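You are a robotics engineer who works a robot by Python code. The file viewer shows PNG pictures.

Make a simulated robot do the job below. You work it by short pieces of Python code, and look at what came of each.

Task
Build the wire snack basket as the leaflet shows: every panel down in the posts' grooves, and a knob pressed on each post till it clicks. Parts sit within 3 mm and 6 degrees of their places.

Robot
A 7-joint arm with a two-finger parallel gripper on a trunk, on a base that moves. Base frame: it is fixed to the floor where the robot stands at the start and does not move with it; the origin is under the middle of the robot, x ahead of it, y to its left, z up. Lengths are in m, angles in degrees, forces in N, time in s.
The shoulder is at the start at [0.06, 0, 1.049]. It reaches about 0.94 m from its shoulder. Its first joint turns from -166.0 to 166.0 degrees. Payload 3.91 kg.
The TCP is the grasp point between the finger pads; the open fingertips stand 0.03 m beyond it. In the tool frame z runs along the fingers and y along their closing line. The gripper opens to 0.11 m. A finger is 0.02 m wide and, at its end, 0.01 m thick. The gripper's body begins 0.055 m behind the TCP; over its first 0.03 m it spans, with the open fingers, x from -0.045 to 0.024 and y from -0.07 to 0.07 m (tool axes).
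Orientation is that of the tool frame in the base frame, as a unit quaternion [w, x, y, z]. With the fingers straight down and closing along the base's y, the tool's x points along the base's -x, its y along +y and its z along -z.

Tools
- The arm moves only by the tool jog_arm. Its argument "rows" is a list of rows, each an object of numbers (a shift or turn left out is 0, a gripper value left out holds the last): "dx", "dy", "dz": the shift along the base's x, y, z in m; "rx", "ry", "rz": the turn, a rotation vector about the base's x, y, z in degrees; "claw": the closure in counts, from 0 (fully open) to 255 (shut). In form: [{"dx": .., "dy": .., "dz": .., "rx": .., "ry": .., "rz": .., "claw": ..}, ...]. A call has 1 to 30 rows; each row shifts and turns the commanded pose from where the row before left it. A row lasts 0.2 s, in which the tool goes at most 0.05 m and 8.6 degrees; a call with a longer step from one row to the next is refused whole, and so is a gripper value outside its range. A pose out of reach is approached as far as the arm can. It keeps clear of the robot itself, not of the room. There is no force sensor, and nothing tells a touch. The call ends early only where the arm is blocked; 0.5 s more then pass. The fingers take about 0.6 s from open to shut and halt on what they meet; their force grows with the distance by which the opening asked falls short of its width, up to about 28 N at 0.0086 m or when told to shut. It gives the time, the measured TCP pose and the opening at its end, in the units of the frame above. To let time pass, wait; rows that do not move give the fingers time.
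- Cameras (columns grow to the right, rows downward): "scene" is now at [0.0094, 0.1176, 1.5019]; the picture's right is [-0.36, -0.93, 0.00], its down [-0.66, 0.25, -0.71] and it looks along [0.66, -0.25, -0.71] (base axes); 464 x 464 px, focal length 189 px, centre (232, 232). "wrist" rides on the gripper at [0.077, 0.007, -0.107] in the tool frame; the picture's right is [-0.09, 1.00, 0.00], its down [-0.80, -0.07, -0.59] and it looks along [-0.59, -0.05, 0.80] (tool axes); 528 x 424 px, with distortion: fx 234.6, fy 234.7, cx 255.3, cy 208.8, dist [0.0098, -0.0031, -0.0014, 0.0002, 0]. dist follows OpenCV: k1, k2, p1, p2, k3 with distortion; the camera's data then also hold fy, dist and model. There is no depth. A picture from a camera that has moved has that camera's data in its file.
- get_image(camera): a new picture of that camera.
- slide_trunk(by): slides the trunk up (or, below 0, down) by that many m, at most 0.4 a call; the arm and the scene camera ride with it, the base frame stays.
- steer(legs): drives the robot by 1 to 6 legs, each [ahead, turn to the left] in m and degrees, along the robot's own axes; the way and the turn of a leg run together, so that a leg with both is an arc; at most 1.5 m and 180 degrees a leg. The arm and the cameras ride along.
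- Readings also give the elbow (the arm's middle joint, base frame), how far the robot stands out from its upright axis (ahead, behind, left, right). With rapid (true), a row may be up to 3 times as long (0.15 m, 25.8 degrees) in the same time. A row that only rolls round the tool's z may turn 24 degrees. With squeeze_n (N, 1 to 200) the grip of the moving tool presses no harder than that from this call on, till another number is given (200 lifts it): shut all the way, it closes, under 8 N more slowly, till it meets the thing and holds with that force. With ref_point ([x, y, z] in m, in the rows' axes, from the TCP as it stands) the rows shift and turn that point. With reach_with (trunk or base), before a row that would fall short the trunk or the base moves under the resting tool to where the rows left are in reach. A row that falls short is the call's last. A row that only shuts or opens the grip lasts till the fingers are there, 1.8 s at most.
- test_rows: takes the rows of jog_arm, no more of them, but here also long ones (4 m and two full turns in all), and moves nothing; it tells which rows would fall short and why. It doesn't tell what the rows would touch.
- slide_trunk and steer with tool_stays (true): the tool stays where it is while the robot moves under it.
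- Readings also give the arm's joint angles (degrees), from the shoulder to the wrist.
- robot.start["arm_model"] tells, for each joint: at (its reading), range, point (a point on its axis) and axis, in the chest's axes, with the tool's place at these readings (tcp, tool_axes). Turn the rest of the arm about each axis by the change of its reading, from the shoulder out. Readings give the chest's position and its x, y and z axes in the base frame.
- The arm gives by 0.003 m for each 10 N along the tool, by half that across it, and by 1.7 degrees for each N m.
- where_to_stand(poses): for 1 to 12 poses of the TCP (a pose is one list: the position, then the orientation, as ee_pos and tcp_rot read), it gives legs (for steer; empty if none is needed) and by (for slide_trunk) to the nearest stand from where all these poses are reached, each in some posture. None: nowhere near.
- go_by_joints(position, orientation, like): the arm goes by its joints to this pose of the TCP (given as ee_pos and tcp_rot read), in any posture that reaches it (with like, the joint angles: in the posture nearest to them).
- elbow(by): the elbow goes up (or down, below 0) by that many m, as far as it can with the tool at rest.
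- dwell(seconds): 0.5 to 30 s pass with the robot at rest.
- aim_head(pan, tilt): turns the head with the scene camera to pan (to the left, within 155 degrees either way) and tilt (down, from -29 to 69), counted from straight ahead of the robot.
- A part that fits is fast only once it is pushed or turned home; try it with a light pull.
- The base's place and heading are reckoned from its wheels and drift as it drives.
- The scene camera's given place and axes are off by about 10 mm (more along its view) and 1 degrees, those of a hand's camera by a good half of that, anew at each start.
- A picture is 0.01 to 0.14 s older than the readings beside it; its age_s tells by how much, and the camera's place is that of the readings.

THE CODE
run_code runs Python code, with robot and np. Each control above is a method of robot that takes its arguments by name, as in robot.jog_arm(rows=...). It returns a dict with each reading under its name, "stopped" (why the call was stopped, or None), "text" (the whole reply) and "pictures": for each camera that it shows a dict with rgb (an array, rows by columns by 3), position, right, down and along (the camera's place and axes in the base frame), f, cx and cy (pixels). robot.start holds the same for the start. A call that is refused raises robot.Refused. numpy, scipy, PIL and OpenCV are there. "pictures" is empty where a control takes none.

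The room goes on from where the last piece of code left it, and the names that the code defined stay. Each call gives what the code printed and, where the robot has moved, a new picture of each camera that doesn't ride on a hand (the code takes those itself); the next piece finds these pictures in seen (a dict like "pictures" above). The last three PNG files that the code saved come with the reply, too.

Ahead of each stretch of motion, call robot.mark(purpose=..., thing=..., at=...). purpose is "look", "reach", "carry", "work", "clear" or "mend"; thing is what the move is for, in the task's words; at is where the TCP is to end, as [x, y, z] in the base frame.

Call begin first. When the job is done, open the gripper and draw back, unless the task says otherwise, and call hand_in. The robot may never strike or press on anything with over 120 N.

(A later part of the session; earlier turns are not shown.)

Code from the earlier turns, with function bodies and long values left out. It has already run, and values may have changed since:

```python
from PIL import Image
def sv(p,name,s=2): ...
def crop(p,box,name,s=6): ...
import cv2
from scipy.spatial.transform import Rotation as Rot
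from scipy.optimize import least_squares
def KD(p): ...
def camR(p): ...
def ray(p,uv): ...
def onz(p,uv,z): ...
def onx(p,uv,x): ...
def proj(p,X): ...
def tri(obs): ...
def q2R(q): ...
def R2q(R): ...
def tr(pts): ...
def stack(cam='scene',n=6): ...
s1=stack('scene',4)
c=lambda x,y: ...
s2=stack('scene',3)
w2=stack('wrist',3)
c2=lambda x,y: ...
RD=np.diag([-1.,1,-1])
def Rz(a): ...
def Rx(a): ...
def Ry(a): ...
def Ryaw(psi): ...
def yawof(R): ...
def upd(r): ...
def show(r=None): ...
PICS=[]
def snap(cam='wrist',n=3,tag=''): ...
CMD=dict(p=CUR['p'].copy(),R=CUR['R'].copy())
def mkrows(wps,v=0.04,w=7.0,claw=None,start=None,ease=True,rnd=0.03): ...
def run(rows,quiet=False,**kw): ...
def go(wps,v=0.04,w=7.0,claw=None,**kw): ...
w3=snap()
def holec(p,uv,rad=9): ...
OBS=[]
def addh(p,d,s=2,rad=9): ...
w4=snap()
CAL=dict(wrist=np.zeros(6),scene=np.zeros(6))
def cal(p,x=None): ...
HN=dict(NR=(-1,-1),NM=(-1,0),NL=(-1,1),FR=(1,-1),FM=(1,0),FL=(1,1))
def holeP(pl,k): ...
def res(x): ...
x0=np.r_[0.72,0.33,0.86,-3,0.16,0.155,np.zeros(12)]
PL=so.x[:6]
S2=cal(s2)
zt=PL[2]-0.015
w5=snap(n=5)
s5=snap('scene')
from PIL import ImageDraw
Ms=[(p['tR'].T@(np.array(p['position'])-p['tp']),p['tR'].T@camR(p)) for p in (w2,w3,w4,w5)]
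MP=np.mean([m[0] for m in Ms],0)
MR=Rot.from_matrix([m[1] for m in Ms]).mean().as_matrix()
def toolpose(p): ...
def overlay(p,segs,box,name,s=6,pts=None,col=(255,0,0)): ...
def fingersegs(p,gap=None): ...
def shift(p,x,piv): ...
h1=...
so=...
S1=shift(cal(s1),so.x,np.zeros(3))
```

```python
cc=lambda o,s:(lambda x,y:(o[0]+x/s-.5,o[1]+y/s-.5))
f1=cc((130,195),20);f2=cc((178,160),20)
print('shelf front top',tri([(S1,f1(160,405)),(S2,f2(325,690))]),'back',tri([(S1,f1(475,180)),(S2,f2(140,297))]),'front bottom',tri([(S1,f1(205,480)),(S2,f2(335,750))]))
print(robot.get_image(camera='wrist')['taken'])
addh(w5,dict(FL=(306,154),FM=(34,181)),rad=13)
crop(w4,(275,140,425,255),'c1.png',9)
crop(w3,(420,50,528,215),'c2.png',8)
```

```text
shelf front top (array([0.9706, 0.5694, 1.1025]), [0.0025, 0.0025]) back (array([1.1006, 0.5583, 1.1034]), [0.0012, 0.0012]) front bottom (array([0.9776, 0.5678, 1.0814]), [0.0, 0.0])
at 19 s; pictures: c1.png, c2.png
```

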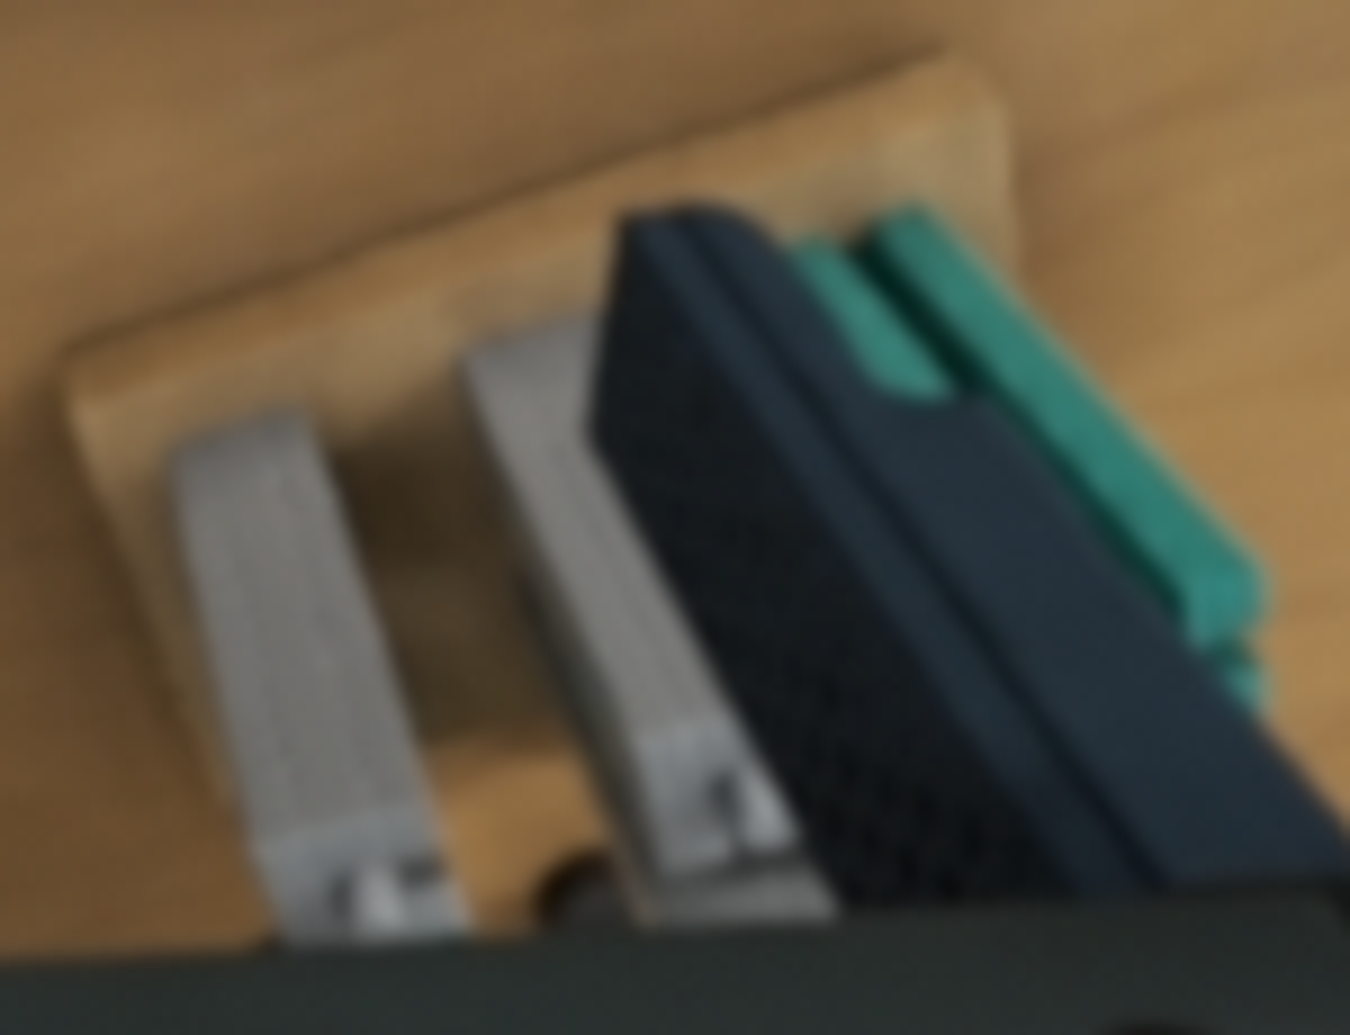

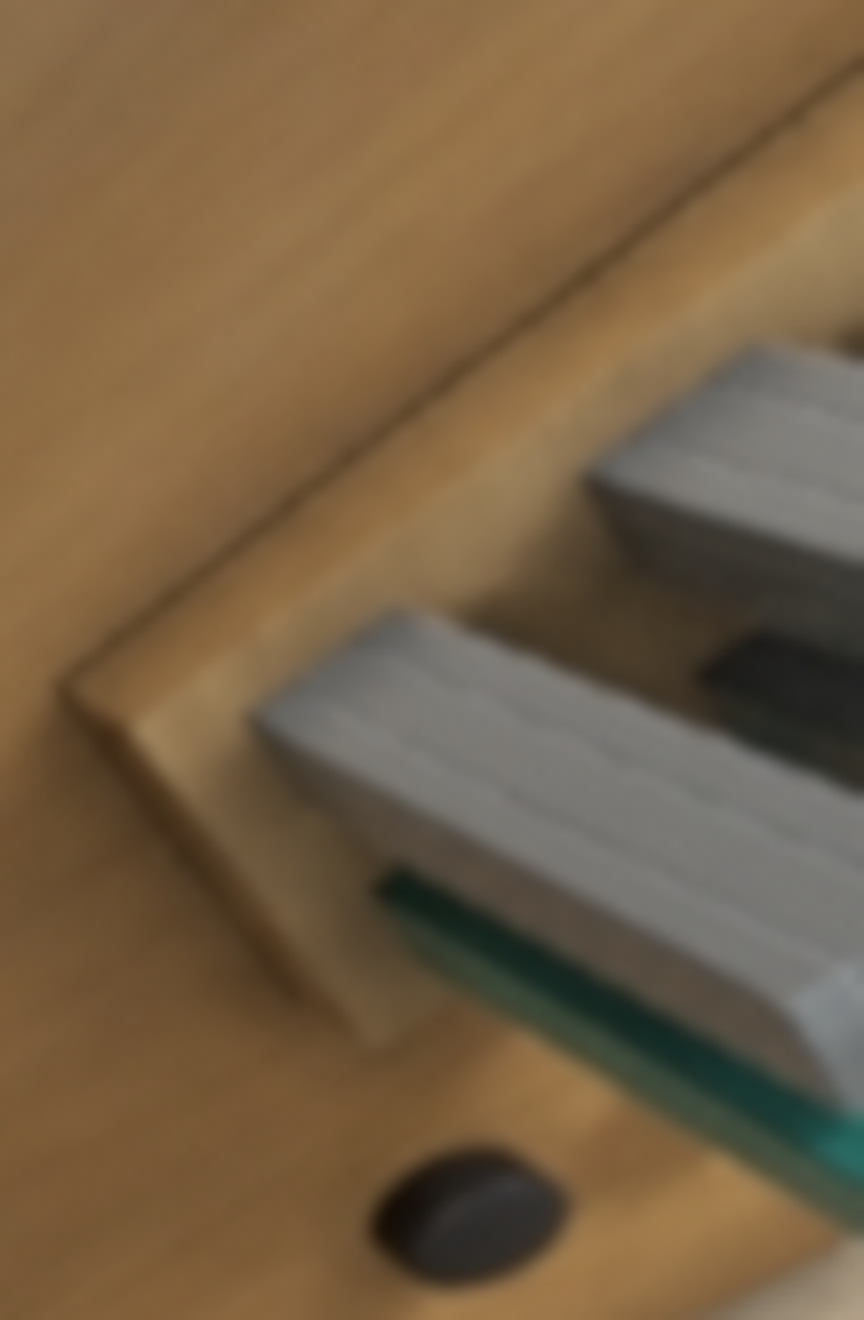

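```python
from scipy.ndimage import map_coordinates, gaussian_filter
MP=np.array([0.0779,0.0056,-0.1064])
HE=np.zeros(6)  # hand-eye correction in tool frame: t, rotvec
def wcam(p,he=None,dv=None,src='tp'):
    """camera of a wrist picture from tool pose + calibrated mount"""
    he=HE if he is None else he
    R=0.5*(camR(p)@MR.T+p['tR']); u,s_,vt=np.linalg.svd(R); R=u@vt
    t=p['tp'] if src=='tp' else np.array(p['position'])-R@MP
    if dv is not None: t=t+dv[:3]; R=Rot.from_rotvec(dv[3:]).as_matrix()@R
    Rc=R@Rot.from_rotvec(he[3:]).as_matrix()@MR
    q=dict(p); q.update(position=t+R@(MP+he[:3]),right=Rc[:,0],down=Rc[:,1],along=Rc[:,2],T=t,TR=R); return q
def fproj(p,X):
    Y=(np.atleast_2d(X)-p['position'])@np.array([p['right'],p['down'],p['along']]).T
    x=Y[:,0]/Y[:,2];y=Y[:,1]/Y[:,2]
    if 'dist' in p:
        k1,k2,p1,p2,_=p['dist']; r2=np.minimum(x*x+y*y,4); f=1+k1*r2+k2*r2*r2
        x,y=x*f+2*p1*x*y+p2*(r2+2*x*x),y*f+p1*(r2+2*y*y)+2*p2*x*y
    return np.c_[p['f']*x+p['cx'],p.get('fy',p['f'])*y+p['cy']]
def hitbox(o,X,box,eps=0.0008):
    cen,R,h=box; oo=(o-cen)@R; d=(X-o)@R; h=np.array(h)-eps
    with np.errstate(divide='ignore',invalid='ignore'):
        t1=(-h-oo)/d;t2=(h-oo)/d
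    tn=np.minimum(t1,t2).max(1);tf=np.maximum(t1,t2).min(1)
    return (tn<tf)&(tn<1)&(tf>0)
def handboxes(q):
    t,R,g=q['T'],q['TR'],q['gap']/2; B=[]
    for sy in(-1,1):
        B.append((t+R@np.array([0,sy*(g+.005),-.015]),R,(.0135,.0085,.0485)))
        B.append((t+R@np.array([0,sy*(g+.011),-.030]),R,(.015,.0135,.036)))
    return B
BODY=np.array([(0,424),(8,395),(66,303),(70,285),(90,249),(440,233),(458,252),(464,290),(528,400),(528,424)],np.int32)
BM=np.zeros((424,528),np.uint8); cv2.fillPoly(BM,[BODY],1)
def vis(q,X,boxes):
    uv=fproj(q,X); H,W=q['rgb'].shape[:2]
    ok=(uv[:,0]>5)&(uv[:,0]<W-6)&(uv[:,1]>5)&(uv[:,1]<H-6)&((X-q['position'])@q['along']>0.02)
    if q['cam']=='wrist':
        ok&=BM[np.clip(uv[:,1],0,H-1).astype(int),np.clip(uv[:,0],0,W-1).astype(int)]==0
        boxes=list(boxes)+handboxes(q)
    for b_ in boxes: ok&=~hitbox(q['position'],X,b_)
    return ok
def edges(q,segs,boxes,rng=2.5,step=3.,margin=2.,thr=3.):
    """measure model edges; returns seg index, t, measured uv, normal, strength"""
    im=q['rgb'].astype(float); out=[]; ss=np.arange(-rng-1,rng+1.01,.25)
    for i,(A,B) in enumerate(segs):
        if ((np.array([A,B])-q['position'])@q['along']).min()<0.02: continue
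        uv=fproj(q,np.array([A,B])); L=np.linalg.norm(uv[1]-uv[0])
        if L<2*margin+.5: continue
        n=int(min(40,max(1,round((L-2*margin)/step)+1))); ts=np.linspace(margin/L,1-margin/L,n) if n>1 else np.array([.5])
        X=A+ts[:,None]*(B-A); ok=vis(q,X,boxes)
        for t,Xi in zip(ts[ok],X[ok]):
            u=fproj(q,np.array([Xi,Xi+(B-A)*1e-3])); d=u[1]-u[0]; d/=np.linalg.norm(d); nn=np.array([-d[1],d[0]])
            P=u[0]+ss[:,None,None]*nn+np.array([-1,0,1])[None,:,None]*d
            pr=np.stack([map_coordinates(im[:,:,k],[P[...,1],P[...,0]],order=1,mode='nearest').mean(1) for k in range(3)],1)
            g=np.linalg.norm(pr[8:]-pr[:-8],axis=1)/2; s_=ss[4:-4]
            k=np.argmax(g)
            if k==0 or k==len(g)-1 or g[k]<thr: continue
            w_=np.clip(g-0.8*g[k],0,None)*(abs(s_-s_[k])<1.3); off=(w_*s_).sum()/w_.sum()
            out.append((i,t,u[0]+off*nn,nn,g[k]))
    if not out: return None
    return tuple(np.array(a_) for a_ in zip(*out))
def eres(q,segs,m):
    S=np.array(segs); X=S[m[0],0]+m[1][:,None]*(S[m[0],1]-S[m[0],0])
    return ((fproj(q,X)-m[2])*m[3]).sum(1)
SQ=np.array([(-1,-1,0),(-1,1,0),(1,1,0),(1,-1,0)])
def rect(cen,R,hx,hy):
    P=cen+(SQ*[hx,hy,0])@R.T; return [(P[i],P[(i+1)%4]) for i in range(4)]
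def platesegs(pl,hw,mg):
    R=Rz(pl[3]);S=[]
    for k in HN: S+=rect(holeP(pl,k),R,hw/2,hw/2)
    return S+rect(np.array(pl[:3]),R,pl[4]/2+mg,pl[5]+mg)
def postsegs(bot,R,w,h,gw=0.006):
    """bot: middle of the shoulder; R: post axes"""
    top=bot+R[:,2]*h; Pb=bot+(SQ*[w/2,w/2,0])@R.T; Pt=Pb+R[:,2]*h; S=[]
    for i in range(4):
        S.append((Pb[i],Pt[i])); j=(i+1)%4; f=(w-gw)/2/w
        S+=[(Pt[i],Pt[i]+f*(Pt[j]-Pt[i])),(Pt[j],Pt[j]+f*(Pt[i]-Pt[j])),(Pb[i],Pb[j])]
    return S,(bot+R[:,2]*h/2,R,(w/2,w/2,h/2))
# initial point fit
f5=cc((170,110),7);f4=cc((275,140),9);f3=cc((420,50),8)
PP=[(w5,0,(-1,-1,1),f5(248,358)),(w5,0,(-1,1,1),f5(468,348)),(w5,0,(1,1,1),f5(482,527)),(w5,0,(1,-1,1),f5(285,537)),(w5,0,(-1,-1,0),f5(362,97)),(w5,0,(-1,1,0),f5(503,90)),
(w5,1,(-1,-1,1),f5(678,325)),(w5,1,(-1,1,1),f5(890,305)),(w5,1,(1,1,1),f5(890,495)),(w5,1,(1,-1,1),f5(692,510)),(w5,1,(-1,-1,0),f5(665,75)),(w5,1,(-1,1,0),f5(808,65)),
(w5,2,(-1,-1,1),f5(1125,295)),(w5,2,(-1,1,1),f5(1338,272)),(w5,2,(1,-1,1),f5(1108,478)),(w5,2,(-1,-1,0),f5(978,45)),(w5,2,(-1,1,0),f5(1122,33)),
(w5,3,(-1,-1,1),f5(330,700)),(w5,3,(1,1,1),f5(525,820)),(w5,3,(1,-1,1),f5(355,833)),
(w5,4,(-1,-1,1),f5(703,675)),(w5,4,(-1,1,1),f5(880,660)),(w5,4,(1,1,1),f5(880,798)),(w5,4,(1,-1,1),f5(708,808)),
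(w5,5,(-1,-1,1),f5(1085,655)),(w5,5,(1,1,1),f5(1250,775)),(w5,5,(1,-1,1),f5(1072,785)),(w5,5,(-1,-1,0),f5(965,328)),
(w4,0,(-1,-1,0),f4(170,455)),(w4,0,(-1,1,0),f4(305,405)),(w4,0,(-1,-1,1),f4(250,845)),(w4,0,(-1,1,1),f4(420,798)),(w4,1,(-1,-1,0),f4(465,355)),(w4,1,(-1,-1,1),f4(630,740)),(w4,2,(-1,1,0),f4(925,198)),(w4,2,(-1,1,1),f4(1268,565)),
(w3,0,(-1,-1,0),f3(250,718)),(w3,0,(-1,1,0),f3(398,605)),(w3,0,(-1,-1,1),f3(788,1005)),(w3,1,(-1,-1,0),f3(585,475)),(w3,1,(-1,1,0),f3(760,340)),(w3,4,(-1,-1,0),f3(695,675)),(w3,3,(-1,-1,0),f3(372,890))]
def rackpos(rk,i): return np.array(rk[:3])+Rz(rk[3])@np.array([(i//3)*rk[4],(i%3)*rk[5],0])
def fitpts(src):
    def res(x):
        he=x[6:12]; out=[]
        for i,n,uv in OBS:
            p=PICS[i]; q=wcam(p,he,src=src) if p['cam']=='wrist' else cal(p,x[12:18])
            out+=list((fproj(q,holeP(x[:6],n))[0]-uv)/0.3)
        rk=x[18:24];w,h=x[24:26]
        for p,i,s_,uv in PP:
            X=rackpos(rk,i)+Rz(rk[3])@(np.array(s_)*[w/2,w/2,h]); out+=list((fproj(wcam(p,he,src=src),X)[0]-uv)/0.6)
        return np.r_[out,x[6:9]/.005,x[9:12]/.008,x[12:15]/.01,x[15:18]/.015]
    so=least_squares(res,np.r_[PL,np.zeros(12),0.865,0.54,0.87,-5,.045,.045,.024,.1],x_scale=.01)
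    print(src,so.cost,'\n',so.x[:6],so.x[6:12],'\n',so.x[18:]); print(np.sqrt(np.diag(np.linalg.inv(so.jac.T@so.jac)))); return so.x
xa=fitpts('cam');xb=fitpts('tp')
```

```text
cam 36.789150630912054 
 [ 0.7014  0.3304  0.8768 -4.9669  0.1503  0.1501] [ 0.003   0.     -0.0034  0.0128  0.0036 -0.0022] 
 [ 0.8606  0.543   0.8766 -4.8282  0.0488  0.0503  0.0239  0.1009]
[0.0009 0.001  0.0046 0.0972 0.0003 0.0003 0.0009 0.0008 0.0046 0.0011 0.0017 0.0017 0.0049 0.006  0.0046 0.0077 0.0067 0.0044 0.001  0.0009 0.0046 0.149
 0.0003 0.0002 0.0002 0.0005]
tp 43.00656105159037 
 [ 0.7045  0.3319  0.8765 -4.7824  0.1506  0.1504] [ 0.0012  0.0028 -0.0036  0.012   0.0062 -0.0051] 
 [ 0.8631  0.5454  0.8771 -4.7143  0.0485  0.0502  0.0238  0.1009]
[0.0009 0.001  0.0046 0.0967 0.0003 0.0003 0.0009 0.0008 0.0046 0.0011 0.0017 0.0017 0.0049 0.006  0.0046 0.0077 0.0067 0.0044 0.001  0.0009 0.0046 0.1489
 0.0003 0.0002 0.0002 0.0005]
at 19 s; pictures: none, as the robot has not moved
```

```python
def fsegs(q):
    t,R,g=q['T'],q['TR'],q['gap']/2; S=[]
    for sy in(-1,1): S+=[((-.01,sy*g,-.015),(-.01,sy*g,.028)),((-.008,sy*g,.03),(.008,sy*g,.03))]
    return [(t+R@np.array(a_),t+R@np.array(b_)) for a_,b_ in S]
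def scene1(x):
    S=platesegs(x[:6],x[6],x[7]);B=[]
    for i in range(6):
        s_,b_=postsegs(np.r_[x[13+2*i:15+2*i],x[8]],Rz(x[9]),x[10],x[11]);S+=s_;B.append(b_)
    return S,B
x=np.r_[xb[:6],.013,.02,xb[20],xb[21],.024,.1,0,np.concatenate([rackpos(xb[18:24],i)[:2] for i in range(6)])]
he=xb[6:12].copy();WP=[w2,w3,w4,w5];dv=np.zeros((4,6));nx=len(x)
for it in range(4):
    S,B=scene1(x);M=[edges(wcam(p,he,dv[k]),S,B,rng=3.5 if it<2 else 2) for k,p in enumerate(WP)]
    q=wcam(w5,he,dv[3]); hb=handboxes; handboxes=lambda q:[]; MF=edges(q,fsegs(q),[],rng=3); handboxes=hb
    def res(y):
        S,B=scene1(y[:nx]);he=y[nx:nx+6];dv=y[nx+6:].reshape(-1,6)
        o=[eres(wcam(p,he,dv[k]),S,M[k])/.6 for k,p in enumerate(WP)]
        q=wcam(w5,he,dv[3]);o.append(eres(q,fsegs(q),MF)/2.)
        o=np.concatenate(o); o=o/(1+o*o)**.25
        return np.r_[o,he[:3]/.005,he[3:]/.008,(dv/np.array([.0004]*3+[.001]*3)).ravel(),y[12]]
    so=least_squares(res,np.r_[x,he,dv.ravel()],x_scale=.01);x=so.x[:nx];he=so.x[nx:nx+6];dv=so.x[nx+6:].reshape(-1,6)
    print(so.cost,[len(m[0]) for m in M])
print(x);print(he);print(dv*1000);print(np.sqrt(np.diag(np.linalg.inv(so.jac.T@so.jac)))[:nx+6]*1000)
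S,B=scene1(x);q=wcam(w5,he,dv[3]);print(eres(q,fsegs(q),MF).round(1),MF[0])
overlay(q,S+fsegs(q),(120,50,400,260),'c1.png',5,pts=np.r_[M[3][2],MF[2]])
q=wcam(w4,he,dv[2]);overlay(q,S,(0,20,430,260),'c2.png',3,pts=M[2][2])
```

```text
355.43331086593736 [93, 329, 282, 455]
384.0798633605908 [94, 333, 306, 461]
201.5415908601023 [94, 338, 267, 440]
194.32955460799346 [95, 339, 267, 442]
[ 0.7064  0.3282  0.8702 -4.7952  0.152   0.1517  0.0138  0.0207  0.8705 -4.8372  0.0246  0.1025  0.      0.866   0.5432  0.8704  0.5937  0.8752  0.6444
  0.9145  0.5392  0.919   0.5894  0.9235  0.6404]
[-0.0009  0.0009  0.0001  0.0092  0.0054 -0.005 ]
[[-0.216   0.0032 -0.0133 -0.2242  0.1404  0.297 ]
 [ 0.7175  0.0922 -0.1421 -0.8388 -0.12    0.455 ]
 [-0.7226  0.1223  0.0474  0.1737  0.6138 -1.1932]
 [ 0.2213 -0.2175  0.1081  0.5034  0.3666  0.5478]]
[   1.2522    0.8096    2.2555  104.51      0.5193    0.5008    0.1337    0.11      2.3233  205.015     0.1159    0.5044 1000.        1.4856    0.4526
    1.4578    0.5324    1.4205    0.6842    1.6641    0.5209    1.6562    0.6021    1.6351    0.7453    0.9724    0.4309    1.6267    0.904     1.354
    1.8588]
[ 1.  -0.1 -0.1 -0.1 -0.2 -0.1 -0.  -0.2 -0.2 -0.2 -0.2 -0.2 -0.1 -0.  -0.1 -0.2 -0.1  0.3  0.2  0.1  0.1  0.   0.2] [1 2 2 2 2 2 2 2 2 2 2 2 2 2 2 2 2 3 3 3 3 3 3]
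at 19 s; pictures: c1.png, c2.png
```

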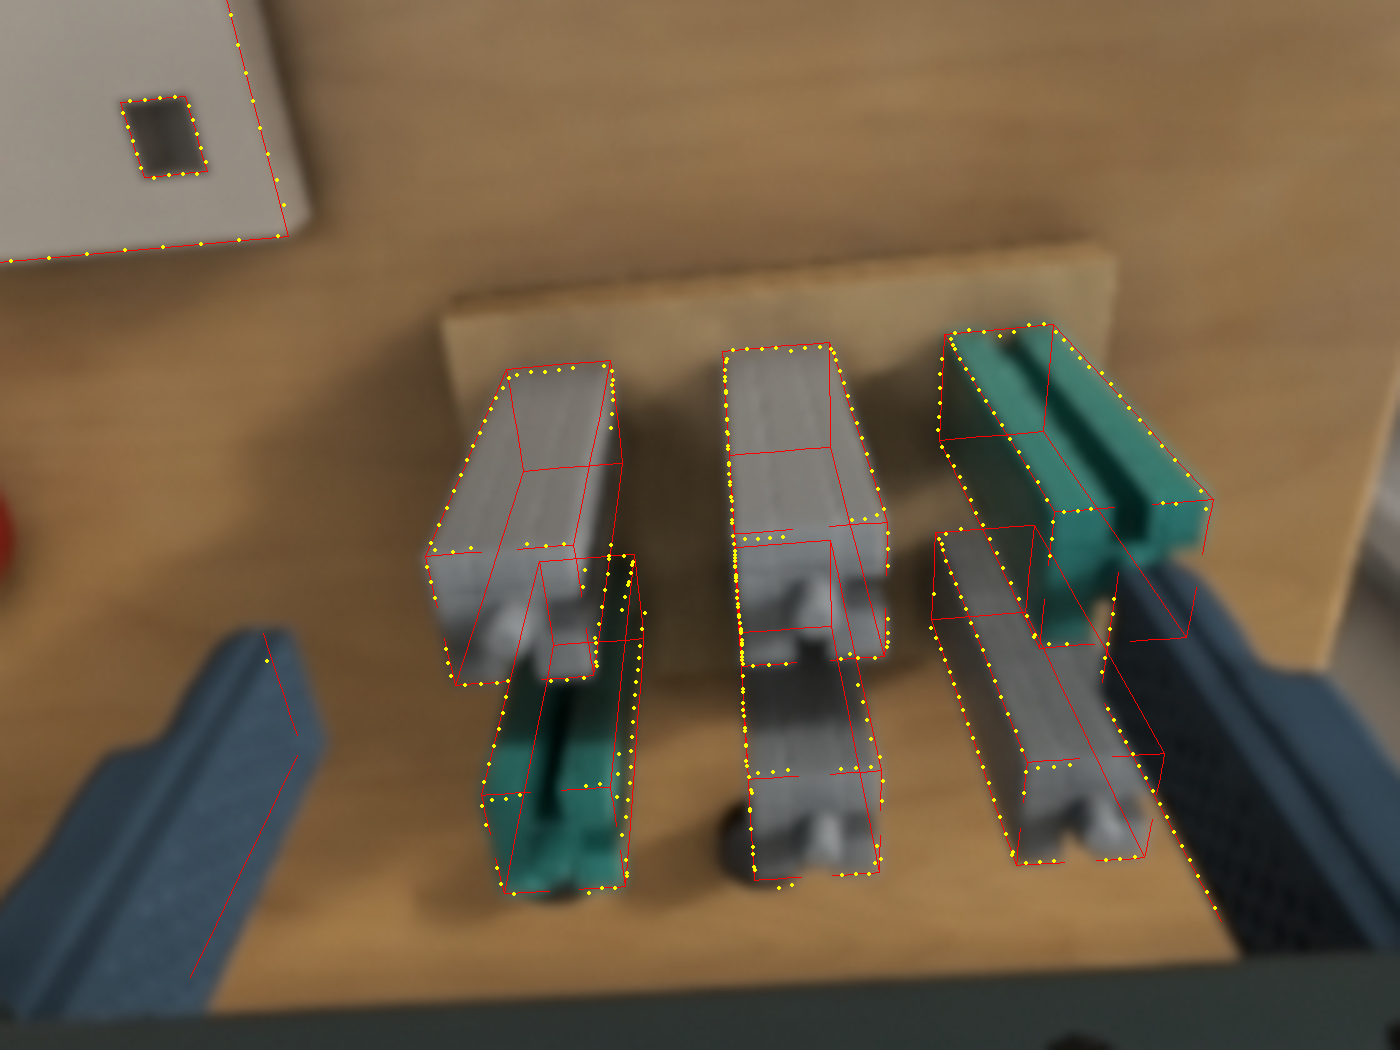

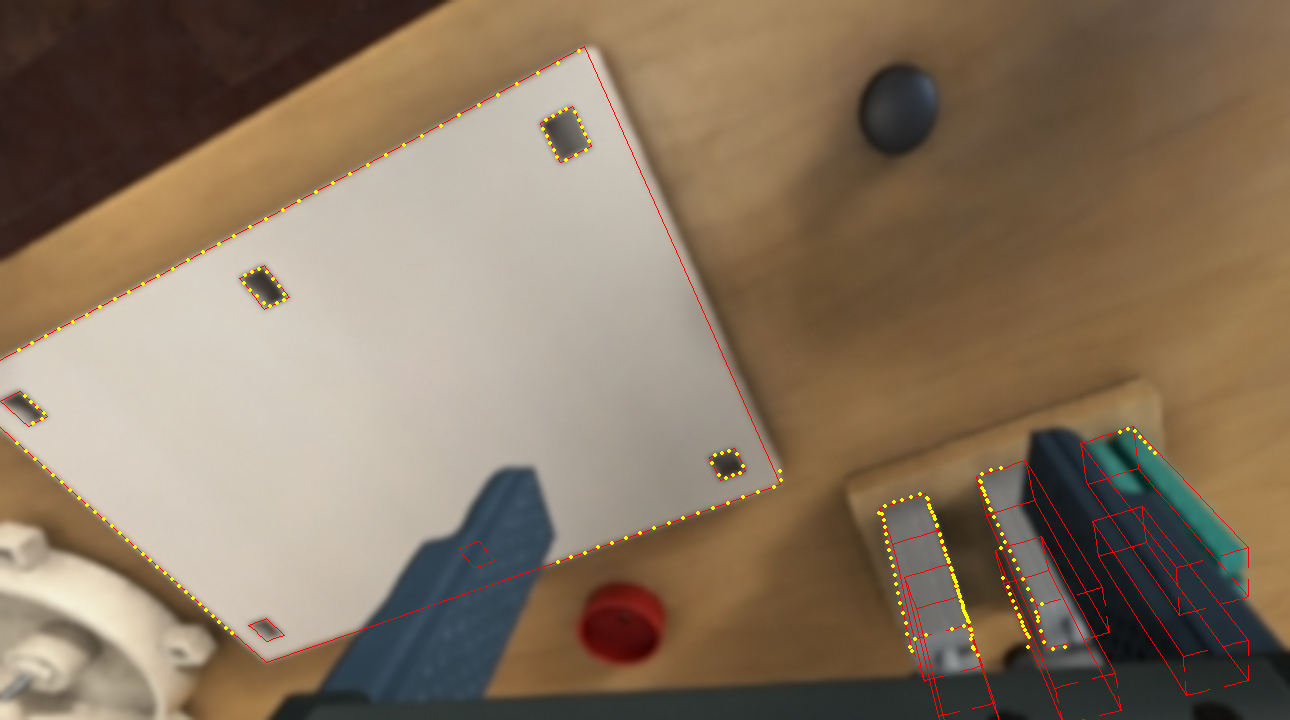

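```python
def fedges(q,rng=8):
    global handboxes
    hb=handboxes; handboxes=lambda q:[]
    try: return edges(q,fsegs(q),[],rng=rng)
    finally: handboxes=hb
MFs=[]
for k,p in enumerate(WP):
    q=wcam(p,he,dv[k]); m=fedges(q); MFs.append(m); e=eres(q,fsegs(q),m)
    print([np.round(np.median(e[m[0]==i]),2) for i in range(4)])
MF=MFs[2]
for it in range(3):
    S,B=scene1(x);M=[edges(wcam(p,he,dv[k]),S,B,rng=2) for k,p in enumerate(WP)]
    def res(y):
        S,B=scene1(y[:nx]);he=y[nx:nx+6];dv=y[nx+6:].reshape(-1,6)
        o=[eres(wcam(p,he,dv[k]),S,M[k])/.6 for k,p in enumerate(WP)]
        q=wcam(w4,he,dv[2]);o.append(eres(q,fsegs(q),MF)/2.)
        o=np.concatenate(o); o=o/(1+o*o)**.25
        return np.r_[o,he[:3]/.005,he[3:]/.008,(dv/np.array([.0004]*3+[.001]*3)).ravel(),y[12]]
    so=least_squares(res,np.r_[x,he,dv.ravel()],x_scale=.01);x=so.x[:nx];he=so.x[nx:nx+6];dv=so.x[nx+6:].reshape(-1,6)
    print(so.cost,[len(m[0]) for m in M])
print(x);print(he);print(dv*1000);print(np.sqrt(np.diag(np.linalg.inv(so.jac.T@so.jac)))[:nx+6]*1000)
q=wcam(w4,he,dv[2]);print(eres(q,fsegs(q),MF).round(1),MF[0])
q=wcam(w3,he,dv[1]);overlay(q,fsegs(q),(110,150,410,260),'c1.png',5,pts=MF[2])
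```

```text
[np.float64(-4.82), np.float64(-5.18), np.float64(-0.13), np.float64(0.43)]
[np.float64(-4.68), np.float64(-5.32), np.float64(-0.2), np.float64(0.14)]
[np.float64(-4.98), np.float64(-5.24), np.float64(-0.25), np.float64(0.24)]
[np.float64(-5.06), np.float64(-5.54), np.float64(-0.16), np.float64(0.18)]
194.80093057302176 [95, 339, 268, 441]
193.39587062894452 [95, 334, 272, 441]
193.60913623908112 [95, 334, 273, 442]
[ 0.7028  0.3296  0.8773 -5.0254  0.1509  0.1506  0.0137  0.0205  0.8777 -5.0969  0.0244  0.1017 -0.      0.8621  0.5424  0.8667  0.5925  0.8717  0.6427
  0.9102  0.5382  0.9149  0.588   0.9195  0.6385]
[ 0.0017 -0.0003 -0.0046  0.0094  0.0045 -0.0008]
[[-0.4781 -0.0077 -0.1066 -0.2467  0.5588  0.2036]
 [ 1.     -0.0311 -0.1449 -0.6833 -0.492   0.2448]
 [-0.3744  0.1214  0.0166  0.2859  0.2233 -0.8996]
 [-0.1474 -0.0825  0.2349  0.391   0.8596  0.4757]]
[   0.5585    0.6127    1.1788   79.0423    0.3748    0.3356    0.127     0.0965    1.2506  190.4852    0.0943    0.4101 1000.        0.7664    0.4012
    0.7961    0.4008    0.81      0.4672    0.9013    0.4487    0.9569    0.4488    0.9886    0.5042    0.4182    0.2639    0.9486    0.9021    1.3057
    1.3754]
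[-0.4 -0.3 -0.3 -0.3 -0.2 -0.3 -0.2 -0.1 -0.4 -0.2 -0.  -0.3 -0.5  0.1  0.2 -0.1 -0.2 -0.2 -0.2 -0.2 -0.3 -0.3 -0.2  0.2  0.1  0.1  0.2  0.2  0.4  0.2  0.1
  0.2  0.2  0.1  0.1  0.2  0.1  0.   0.1  0.   0.1 -0.   0.  -0.2 -0.2 -0.2] [0 0 0 0 0 0 0 0 0 0 0 0 0 0 0 0 1 1 1 1 1 1 1 2 2 2 2 2 2 2 2 2 2 2 2 2 2 2 2 3 3 3 3 3 3 3]
at 19 s; pictures: c1.png
```

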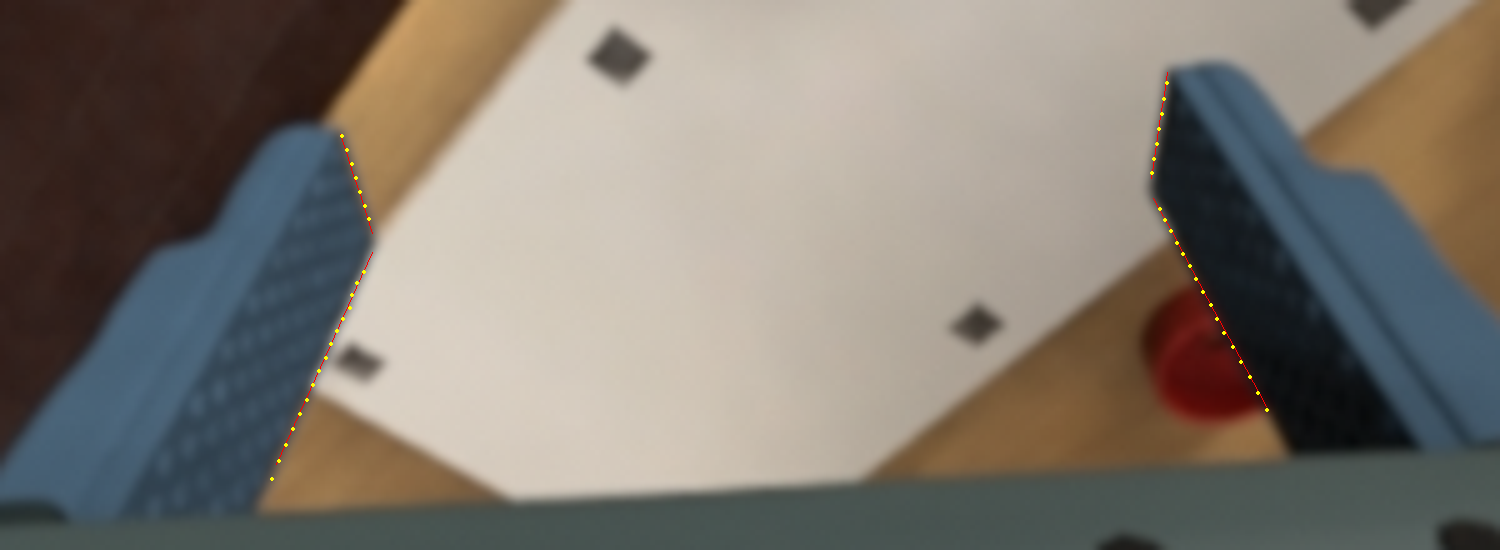

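```python
HE=he.copy();PL=x[:6].copy();HW,MG=x[6],x[7];RK={k:np.r_[x[13+2*i:15+2*i],x[8]] for i,k in enumerate('ABCDEF')};RKYAW=x[9];PW,PH=x[10],x[11]
def ray(p,uv):
    K,D=KD(p); n=cv2.undistortPoints(np.array([[uv]],float),K,D)[0,0]
    d=camR(p)@np.array([n[0],n[1],1.]); return np.array(p['position'],float),d/np.linalg.norm(d)
def toolplane(q,uv,ax,val):
    o,d=ray(q,uv); o=q['TR'].T@(o-q['T']); d=q['TR'].T@d; return o+d*(val-o[ax])/d[ax]
q=wcam(w3);ff=cc((110,150),5)
for u in [(1170,70),(1240,65),(1310,165),(1375,178),(1500,322),(330,125),(270,135),(210,235),(155,255),(0,465)]: print(u,toolplane(q,ff(*u),0,0.01))
def test(wps,start=None):
    p,R=start or (CMD['p'],CMD['R']); rows=[]
    for a_,b_ in wps:
        d=np.array(a_)-p; rv=np.degrees(Rot.from_matrix(b_@R.T).as_rotvec()); rows.append(dict(zip(('dx','dy','dz','rx','ry','rz'),map(float,np.r_[d,rv])))); p=np.array(a_);R=b_
    print(robot.test_rows(rows=rows)['text'])
def Rt(psi,tilt=0): return Rz(psi)@Ry(-tilt)@RD   # fingers lean away from the camera side
print(Rt(0,12)[:,2])
H={k:holeP(PL,k) for k in HN};print(H)
up=lambda p,z:np.array([p[0],p[1],z])
test([(up(RK['A'],.98),Rt(-5)),(up(RK['A'],1.02),Rt(-5)),(up(H['FR'],1.02),Rt(85)),(up(H['FR'],.98),Rt(85)),(up(RK['B'],1.05),Rt(85)),(up(RK['B'],.98),Rt(85)),(up(H['FL'],1.03),Rt(-5)),(up(H['FL'],1.0),Rt(-95)),(up(RK['E'],1.04),Rt(-5,12)),(up(RK['E'],.98),Rt(-5,12)),(up(H['NR'],1.0),Rt(-5,12)),(up(RK['F'],1.04),Rt(-5,12)),(up(H['NL'],.98),Rt(-95,12)),(up(RK['D'],1.04),Rt(-5,12)),(up(H['FM'],1.1),Rt(85,12))])
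```

```text
(1170, 70) [0.01   0.0542 0.0266]
(1240, 65) [0.01   0.0628 0.0265]
(1310, 165) [0.01   0.0619 0.0015]
(1375, 178) [ 0.01    0.0673 -0.0021]
(1500, 322) [ 0.01    0.0674 -0.0272]
(330, 125) [ 0.01   -0.0557  0.029 ]
(270, 135) [ 0.01   -0.0634  0.0274]
(210, 235) [ 0.01   -0.0624  0.003 ]
(155, 255) [ 0.01   -0.0676 -0.0005]
(0, 465) [ 0.01   -0.068  -0.0344]
[ 0.2079  0.     -0.9781]
{'NR': array([0.6145, 0.1862, 0.8773]), 'NM': array([0.6277, 0.3362, 0.8773]), 'NL': array([0.6409, 0.4862, 0.8773]), 'FR': array([0.7648, 0.173 , 0.8773]), 'FM': array([0.778 , 0.323 , 0.8773]), 'FL': array([0.7912, 0.473 , 0.8773])}
would fall short: row 3 (row 3: the arm is stretched; short by 0.017 m and 4.0 degrees; another posture of the arm reaches the last pose; with reach_with the robot looks for a place from which the rows are in reach)
at 19 s; pictures: scene
```

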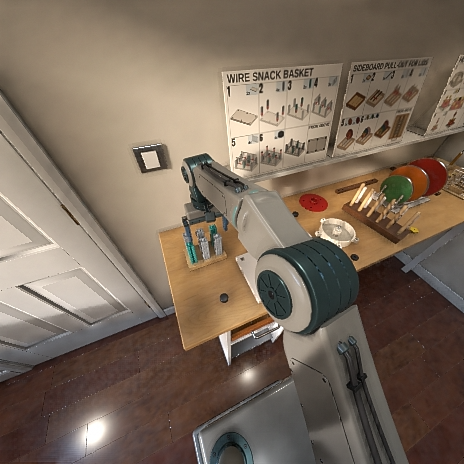

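```python
def claw(g): return int(round(255*(1-g/0.11)))
_snap=snap
def snap(cam='wrist',n=3,tag=''):
    p=_snap(cam,n,tag); p['cp']=CMD['p'].copy(); p['cR']=CMD['R'].copy(); return p
ZG=0.967
robot.mark(purpose='reach',thing='grey corner post',at=up(RK['A'],ZG).tolist())
rows=mkrows([(up(RK['A'],1.03),Rt(RKYAW)),(up(RK['A'],1.02),Rt(RKYAW))],v=0.012,claw=claw(0.04))
r=run(rows)
w6=snap(); q=wcam(w6); S,B=scene1(x); overlay(q,S+fsegs(q),(150,40,400,260),'c1.png',5)
```

```text
t 20.8 p [0.8623, 0.5424, 1.0183] yaw -5.04 toolz [-0.0022 -0.0039 -1.    ] gap 0.0398 q [-80.6, 50.6, 16.6, 52.9, -13.2, 78.0, 4.3] base [0.2069, 0.6822, -94.8] stopped None
   meas-cmd mm [ 0.2 -0.  -1.7] deg [-0.22  0.12  0.05]
at 21 s; pictures: scene, c1.png
```

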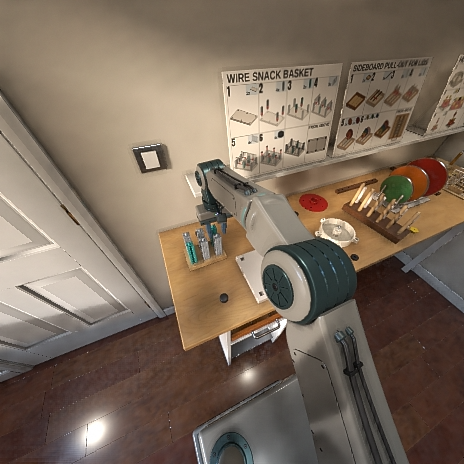

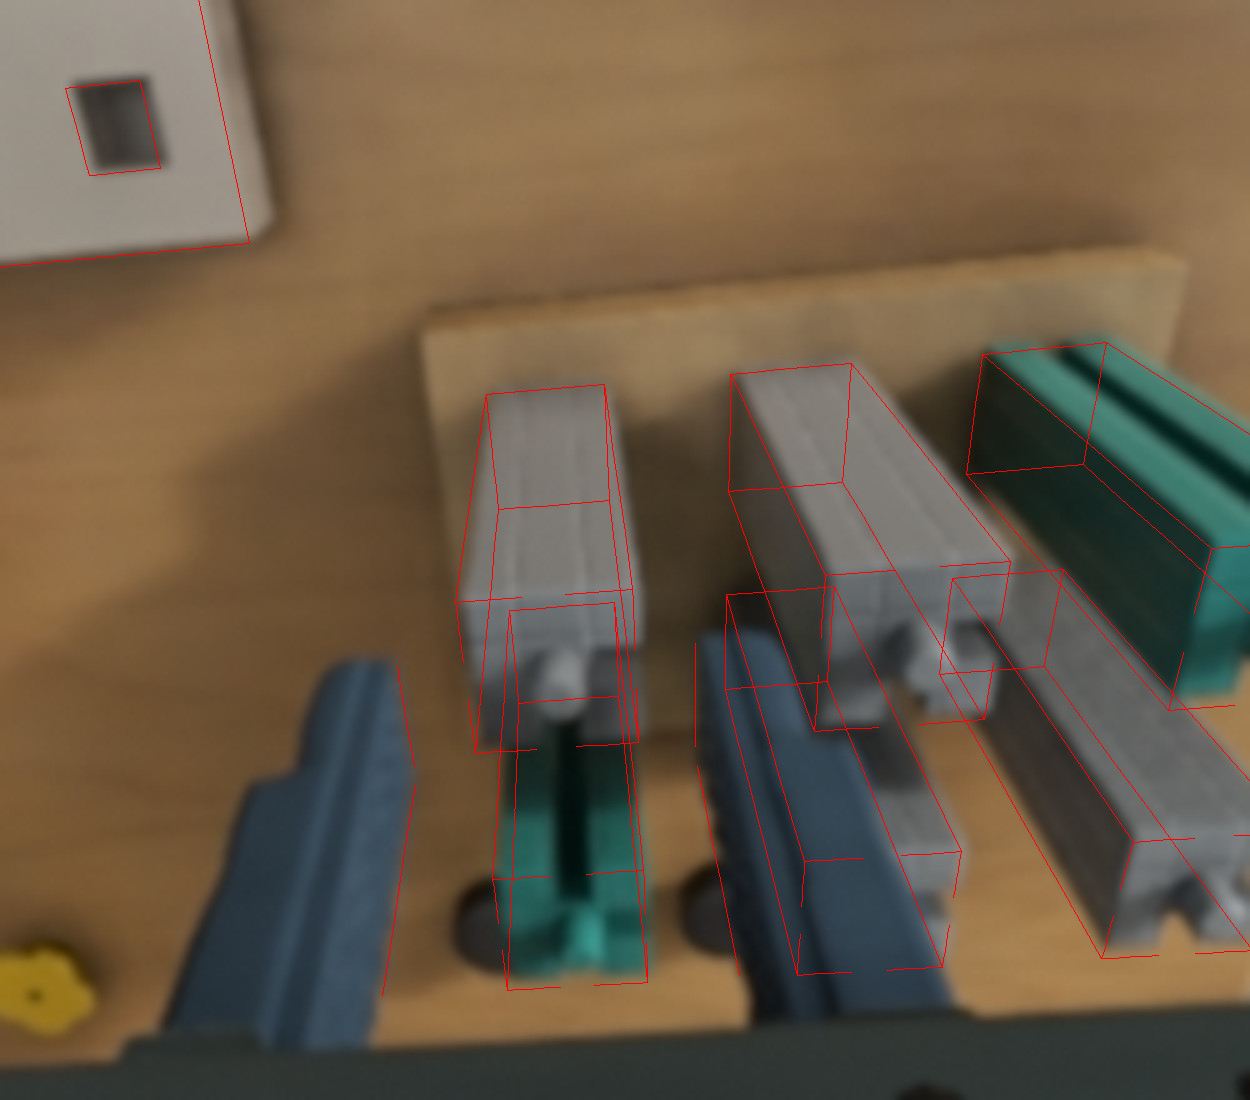

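```python
WORLD=dict(plate=PL.copy(),posts={k:(RK[k].copy(),Rz(RKYAW)) for k in RK})
def worldsegs(skip=()):
    S=platesegs(WORLD['plate'],HW,MG);B=[]
    for k,(b_,R) in WORLD['posts'].items():
        if k in skip: continue
        s_,bx=postsegs(b_,R,PW,PH);S+=s_;B.append(bx)
    return S,B
def rob(o): return o/(1+o*o)**.25
def locate(p,skip=(),sp=.002,sr=.002,rngs=(5,3,2,2),dv0=None,pr=True):
    S,B=worldsegs(skip); dv=np.zeros(6) if dv0 is None else dv0
    for rng in rngs:
        m=edges(wcam(p,dv=dv),S,B,rng=rng)
        so=least_squares(lambda d:np.r_[rob(eres(wcam(p,dv=d),S,m)/.6),d[:3]/sp,d[3:]/sr],dv,x_scale=.01);dv=so.x
    q=wcam(p,dv=dv); e=eres(q,S,m)
    if pr: print('n',len(e),'mad px %.2f'%np.median(abs(e)),'vis-read mm',(dv[:3]*1000).round(1),'deg',np.degrees(dv[3:]).round(2),'vis-cmd',((q['T']-p.get('cp',q['T']))*1000).round(1),'sd',(np.sqrt(np.diag(np.linalg.inv(so.jac.T@so.jac)))*1000).round(2))
    p['dv']=dv; return q,S,m
q,S,m=locate(w6); overlay(q,S+fsegs(q),(150,40,400,260),'c1.png',5,pts=m[2])
print('cam-derived',toolpose(w6)[0],'read',w6['tp'],'vis',q['T'],'cmd',w6['cp'])
for p in WP:
    q,S,m=locate(p); print('cam-derived',toolpose(p)[0],'read',p['tp'],'vis',q['T'])
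```

```text
n 423 mad px 0.26 vis-read mm [-0.  -1.3  1.9] deg [ 0.07 -0.19  0.02] vis-cmd [ 0.2 -1.3  0.2] sd [0.14 0.08 0.12 0.67 1.15 0.44]
cam-derived [0.8614 0.5431 1.0195] read [0.8623 0.5424 1.0183] vis [0.8623 0.5411 1.0202] cmd [0.8621 0.5424 1.02  ]
n 95 mad px 0.07 vis-read mm [-0.8 -0.  -0.1] deg [-0.02 -0.01  0.04] vis-cmd [0. 0. 0.] sd [0.42 0.58 0.76 1.79 1.61 1.21]
cam-derived [0.4196 0.2623 1.1054] read [0.4205 0.2635 1.1044] vis [0.4197 0.2635 1.1043]
n 334 mad px 0.20 vis-read mm [ 1.7  0.  -0.3] deg [-0.06  0.06  0.04] vis-cmd [0. 0. 0.] sd [0.33 0.25 0.33 0.99 1.41 0.49]
cam-derived [0.6199 0.4097 1.0798] read [0.6192 0.4099 1.0802] vis [0.6209 0.4099 1.0799]
n 272 mad px 0.17 vis-read mm [-0.5  0.1  0. ] deg [ 0.01 -0.03 -0.05] vis-cmd [0. 0. 0.] sd [0.38 0.18 0.27 0.84 1.59 0.6 ]
cam-derived [0.7246 0.5353 1.0789] read [0.725  0.5348 1.08  ] vis [0.7245 0.5349 1.08  ]
n 443 mad px 0.19 vis-read mm [-0.  -0.1  0.3] deg [0.05 0.11 0.05] vis-cmd [0. 0. 0.] sd [0.19 0.11 0.18 0.77 1.27 0.53]
cam-derived [0.8538 0.5766 1.0452] read [0.855  0.5757 1.0448] vis [0.855  0.5756 1.0451]
at 21 s; pictures: c1.png
```

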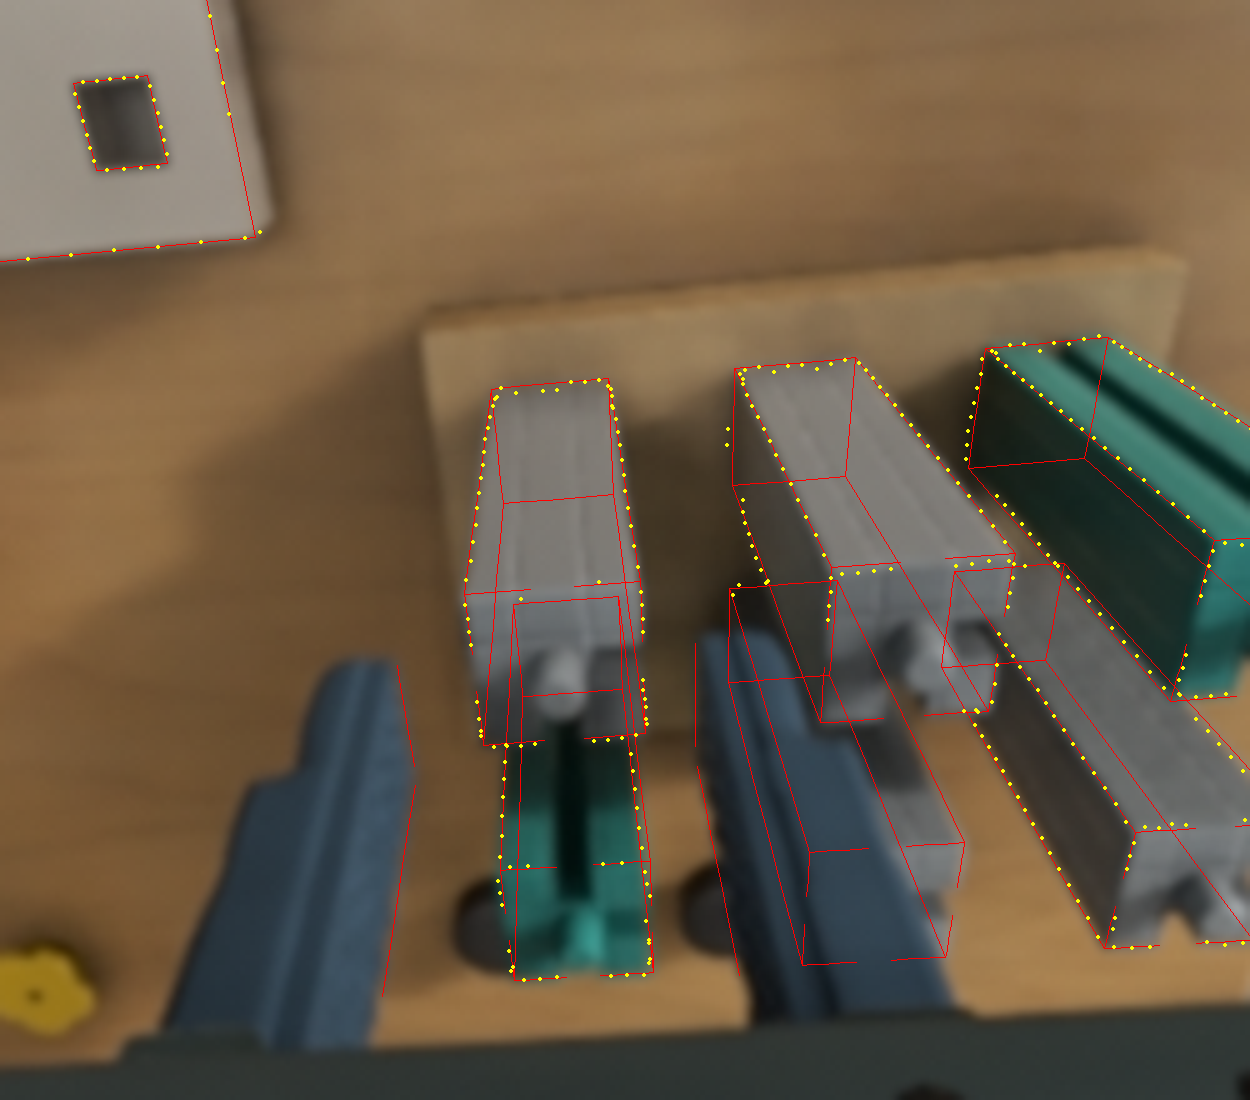

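```python
r=go([(up(RK['A'],ZG)+[0,.001,0],Rt(RKYAW))],v=0.018)
r=run([dict(claw=255)])
w7=snap()
robot.mark(purpose='carry',thing='grey corner post',at=up(H['FR'],ZG).tolist())
r=go([(CMD['p']+[0,0,.04],CMD['R'])],v=0.012)
w8=snap(); crop(w7,(150,40,400,260),'c1.png',4);crop(w8,(150,40,400,260),'c2.png',4)
```

```text
t 22.1 p [0.8625, 0.542, 0.9675] yaw -5.04 toolz [-0.0002 -0.004  -1.    ] gap 0.0398 q [-80.3, 52.7, 16.2, 57.7, -13.7, 71.2, 5.0] base [0.2069, 0.6822, -94.8] stopped None
   meas-cmd mm [ 0.4 -1.4  0.5] deg [-0.23  0.01  0.05]
t 22.6 p [0.8629, 0.5421, 0.9672] yaw -5.04 toolz [-0.0022 -0.0039 -1.    ] gap 0.0235 q [-80.3, 52.8, 16.2, 57.6, -13.7, 71.3, 5.0] base [0.2069, 0.6822, -94.8] stopped None
   meas-cmd mm [ 0.8 -1.3  0.2] deg [-0.22  0.12  0.05]
t 24.0 p [0.8611, 0.5425, 1.0068] yaw -5.04 toolz [-0.0022 -0.0039 -1.    ] gap 0.0237 q [-80.5, 51.0, 16.5, 54.5, -13.3, 76.1, 4.6] base [0.2069, 0.6822, -94.8] stopped None
   meas-cmd mm [-1.  -0.9 -0.2] deg [-0.22  0.12  0.05]
at 24 s; pictures: scene, c1.png, c2.png
```

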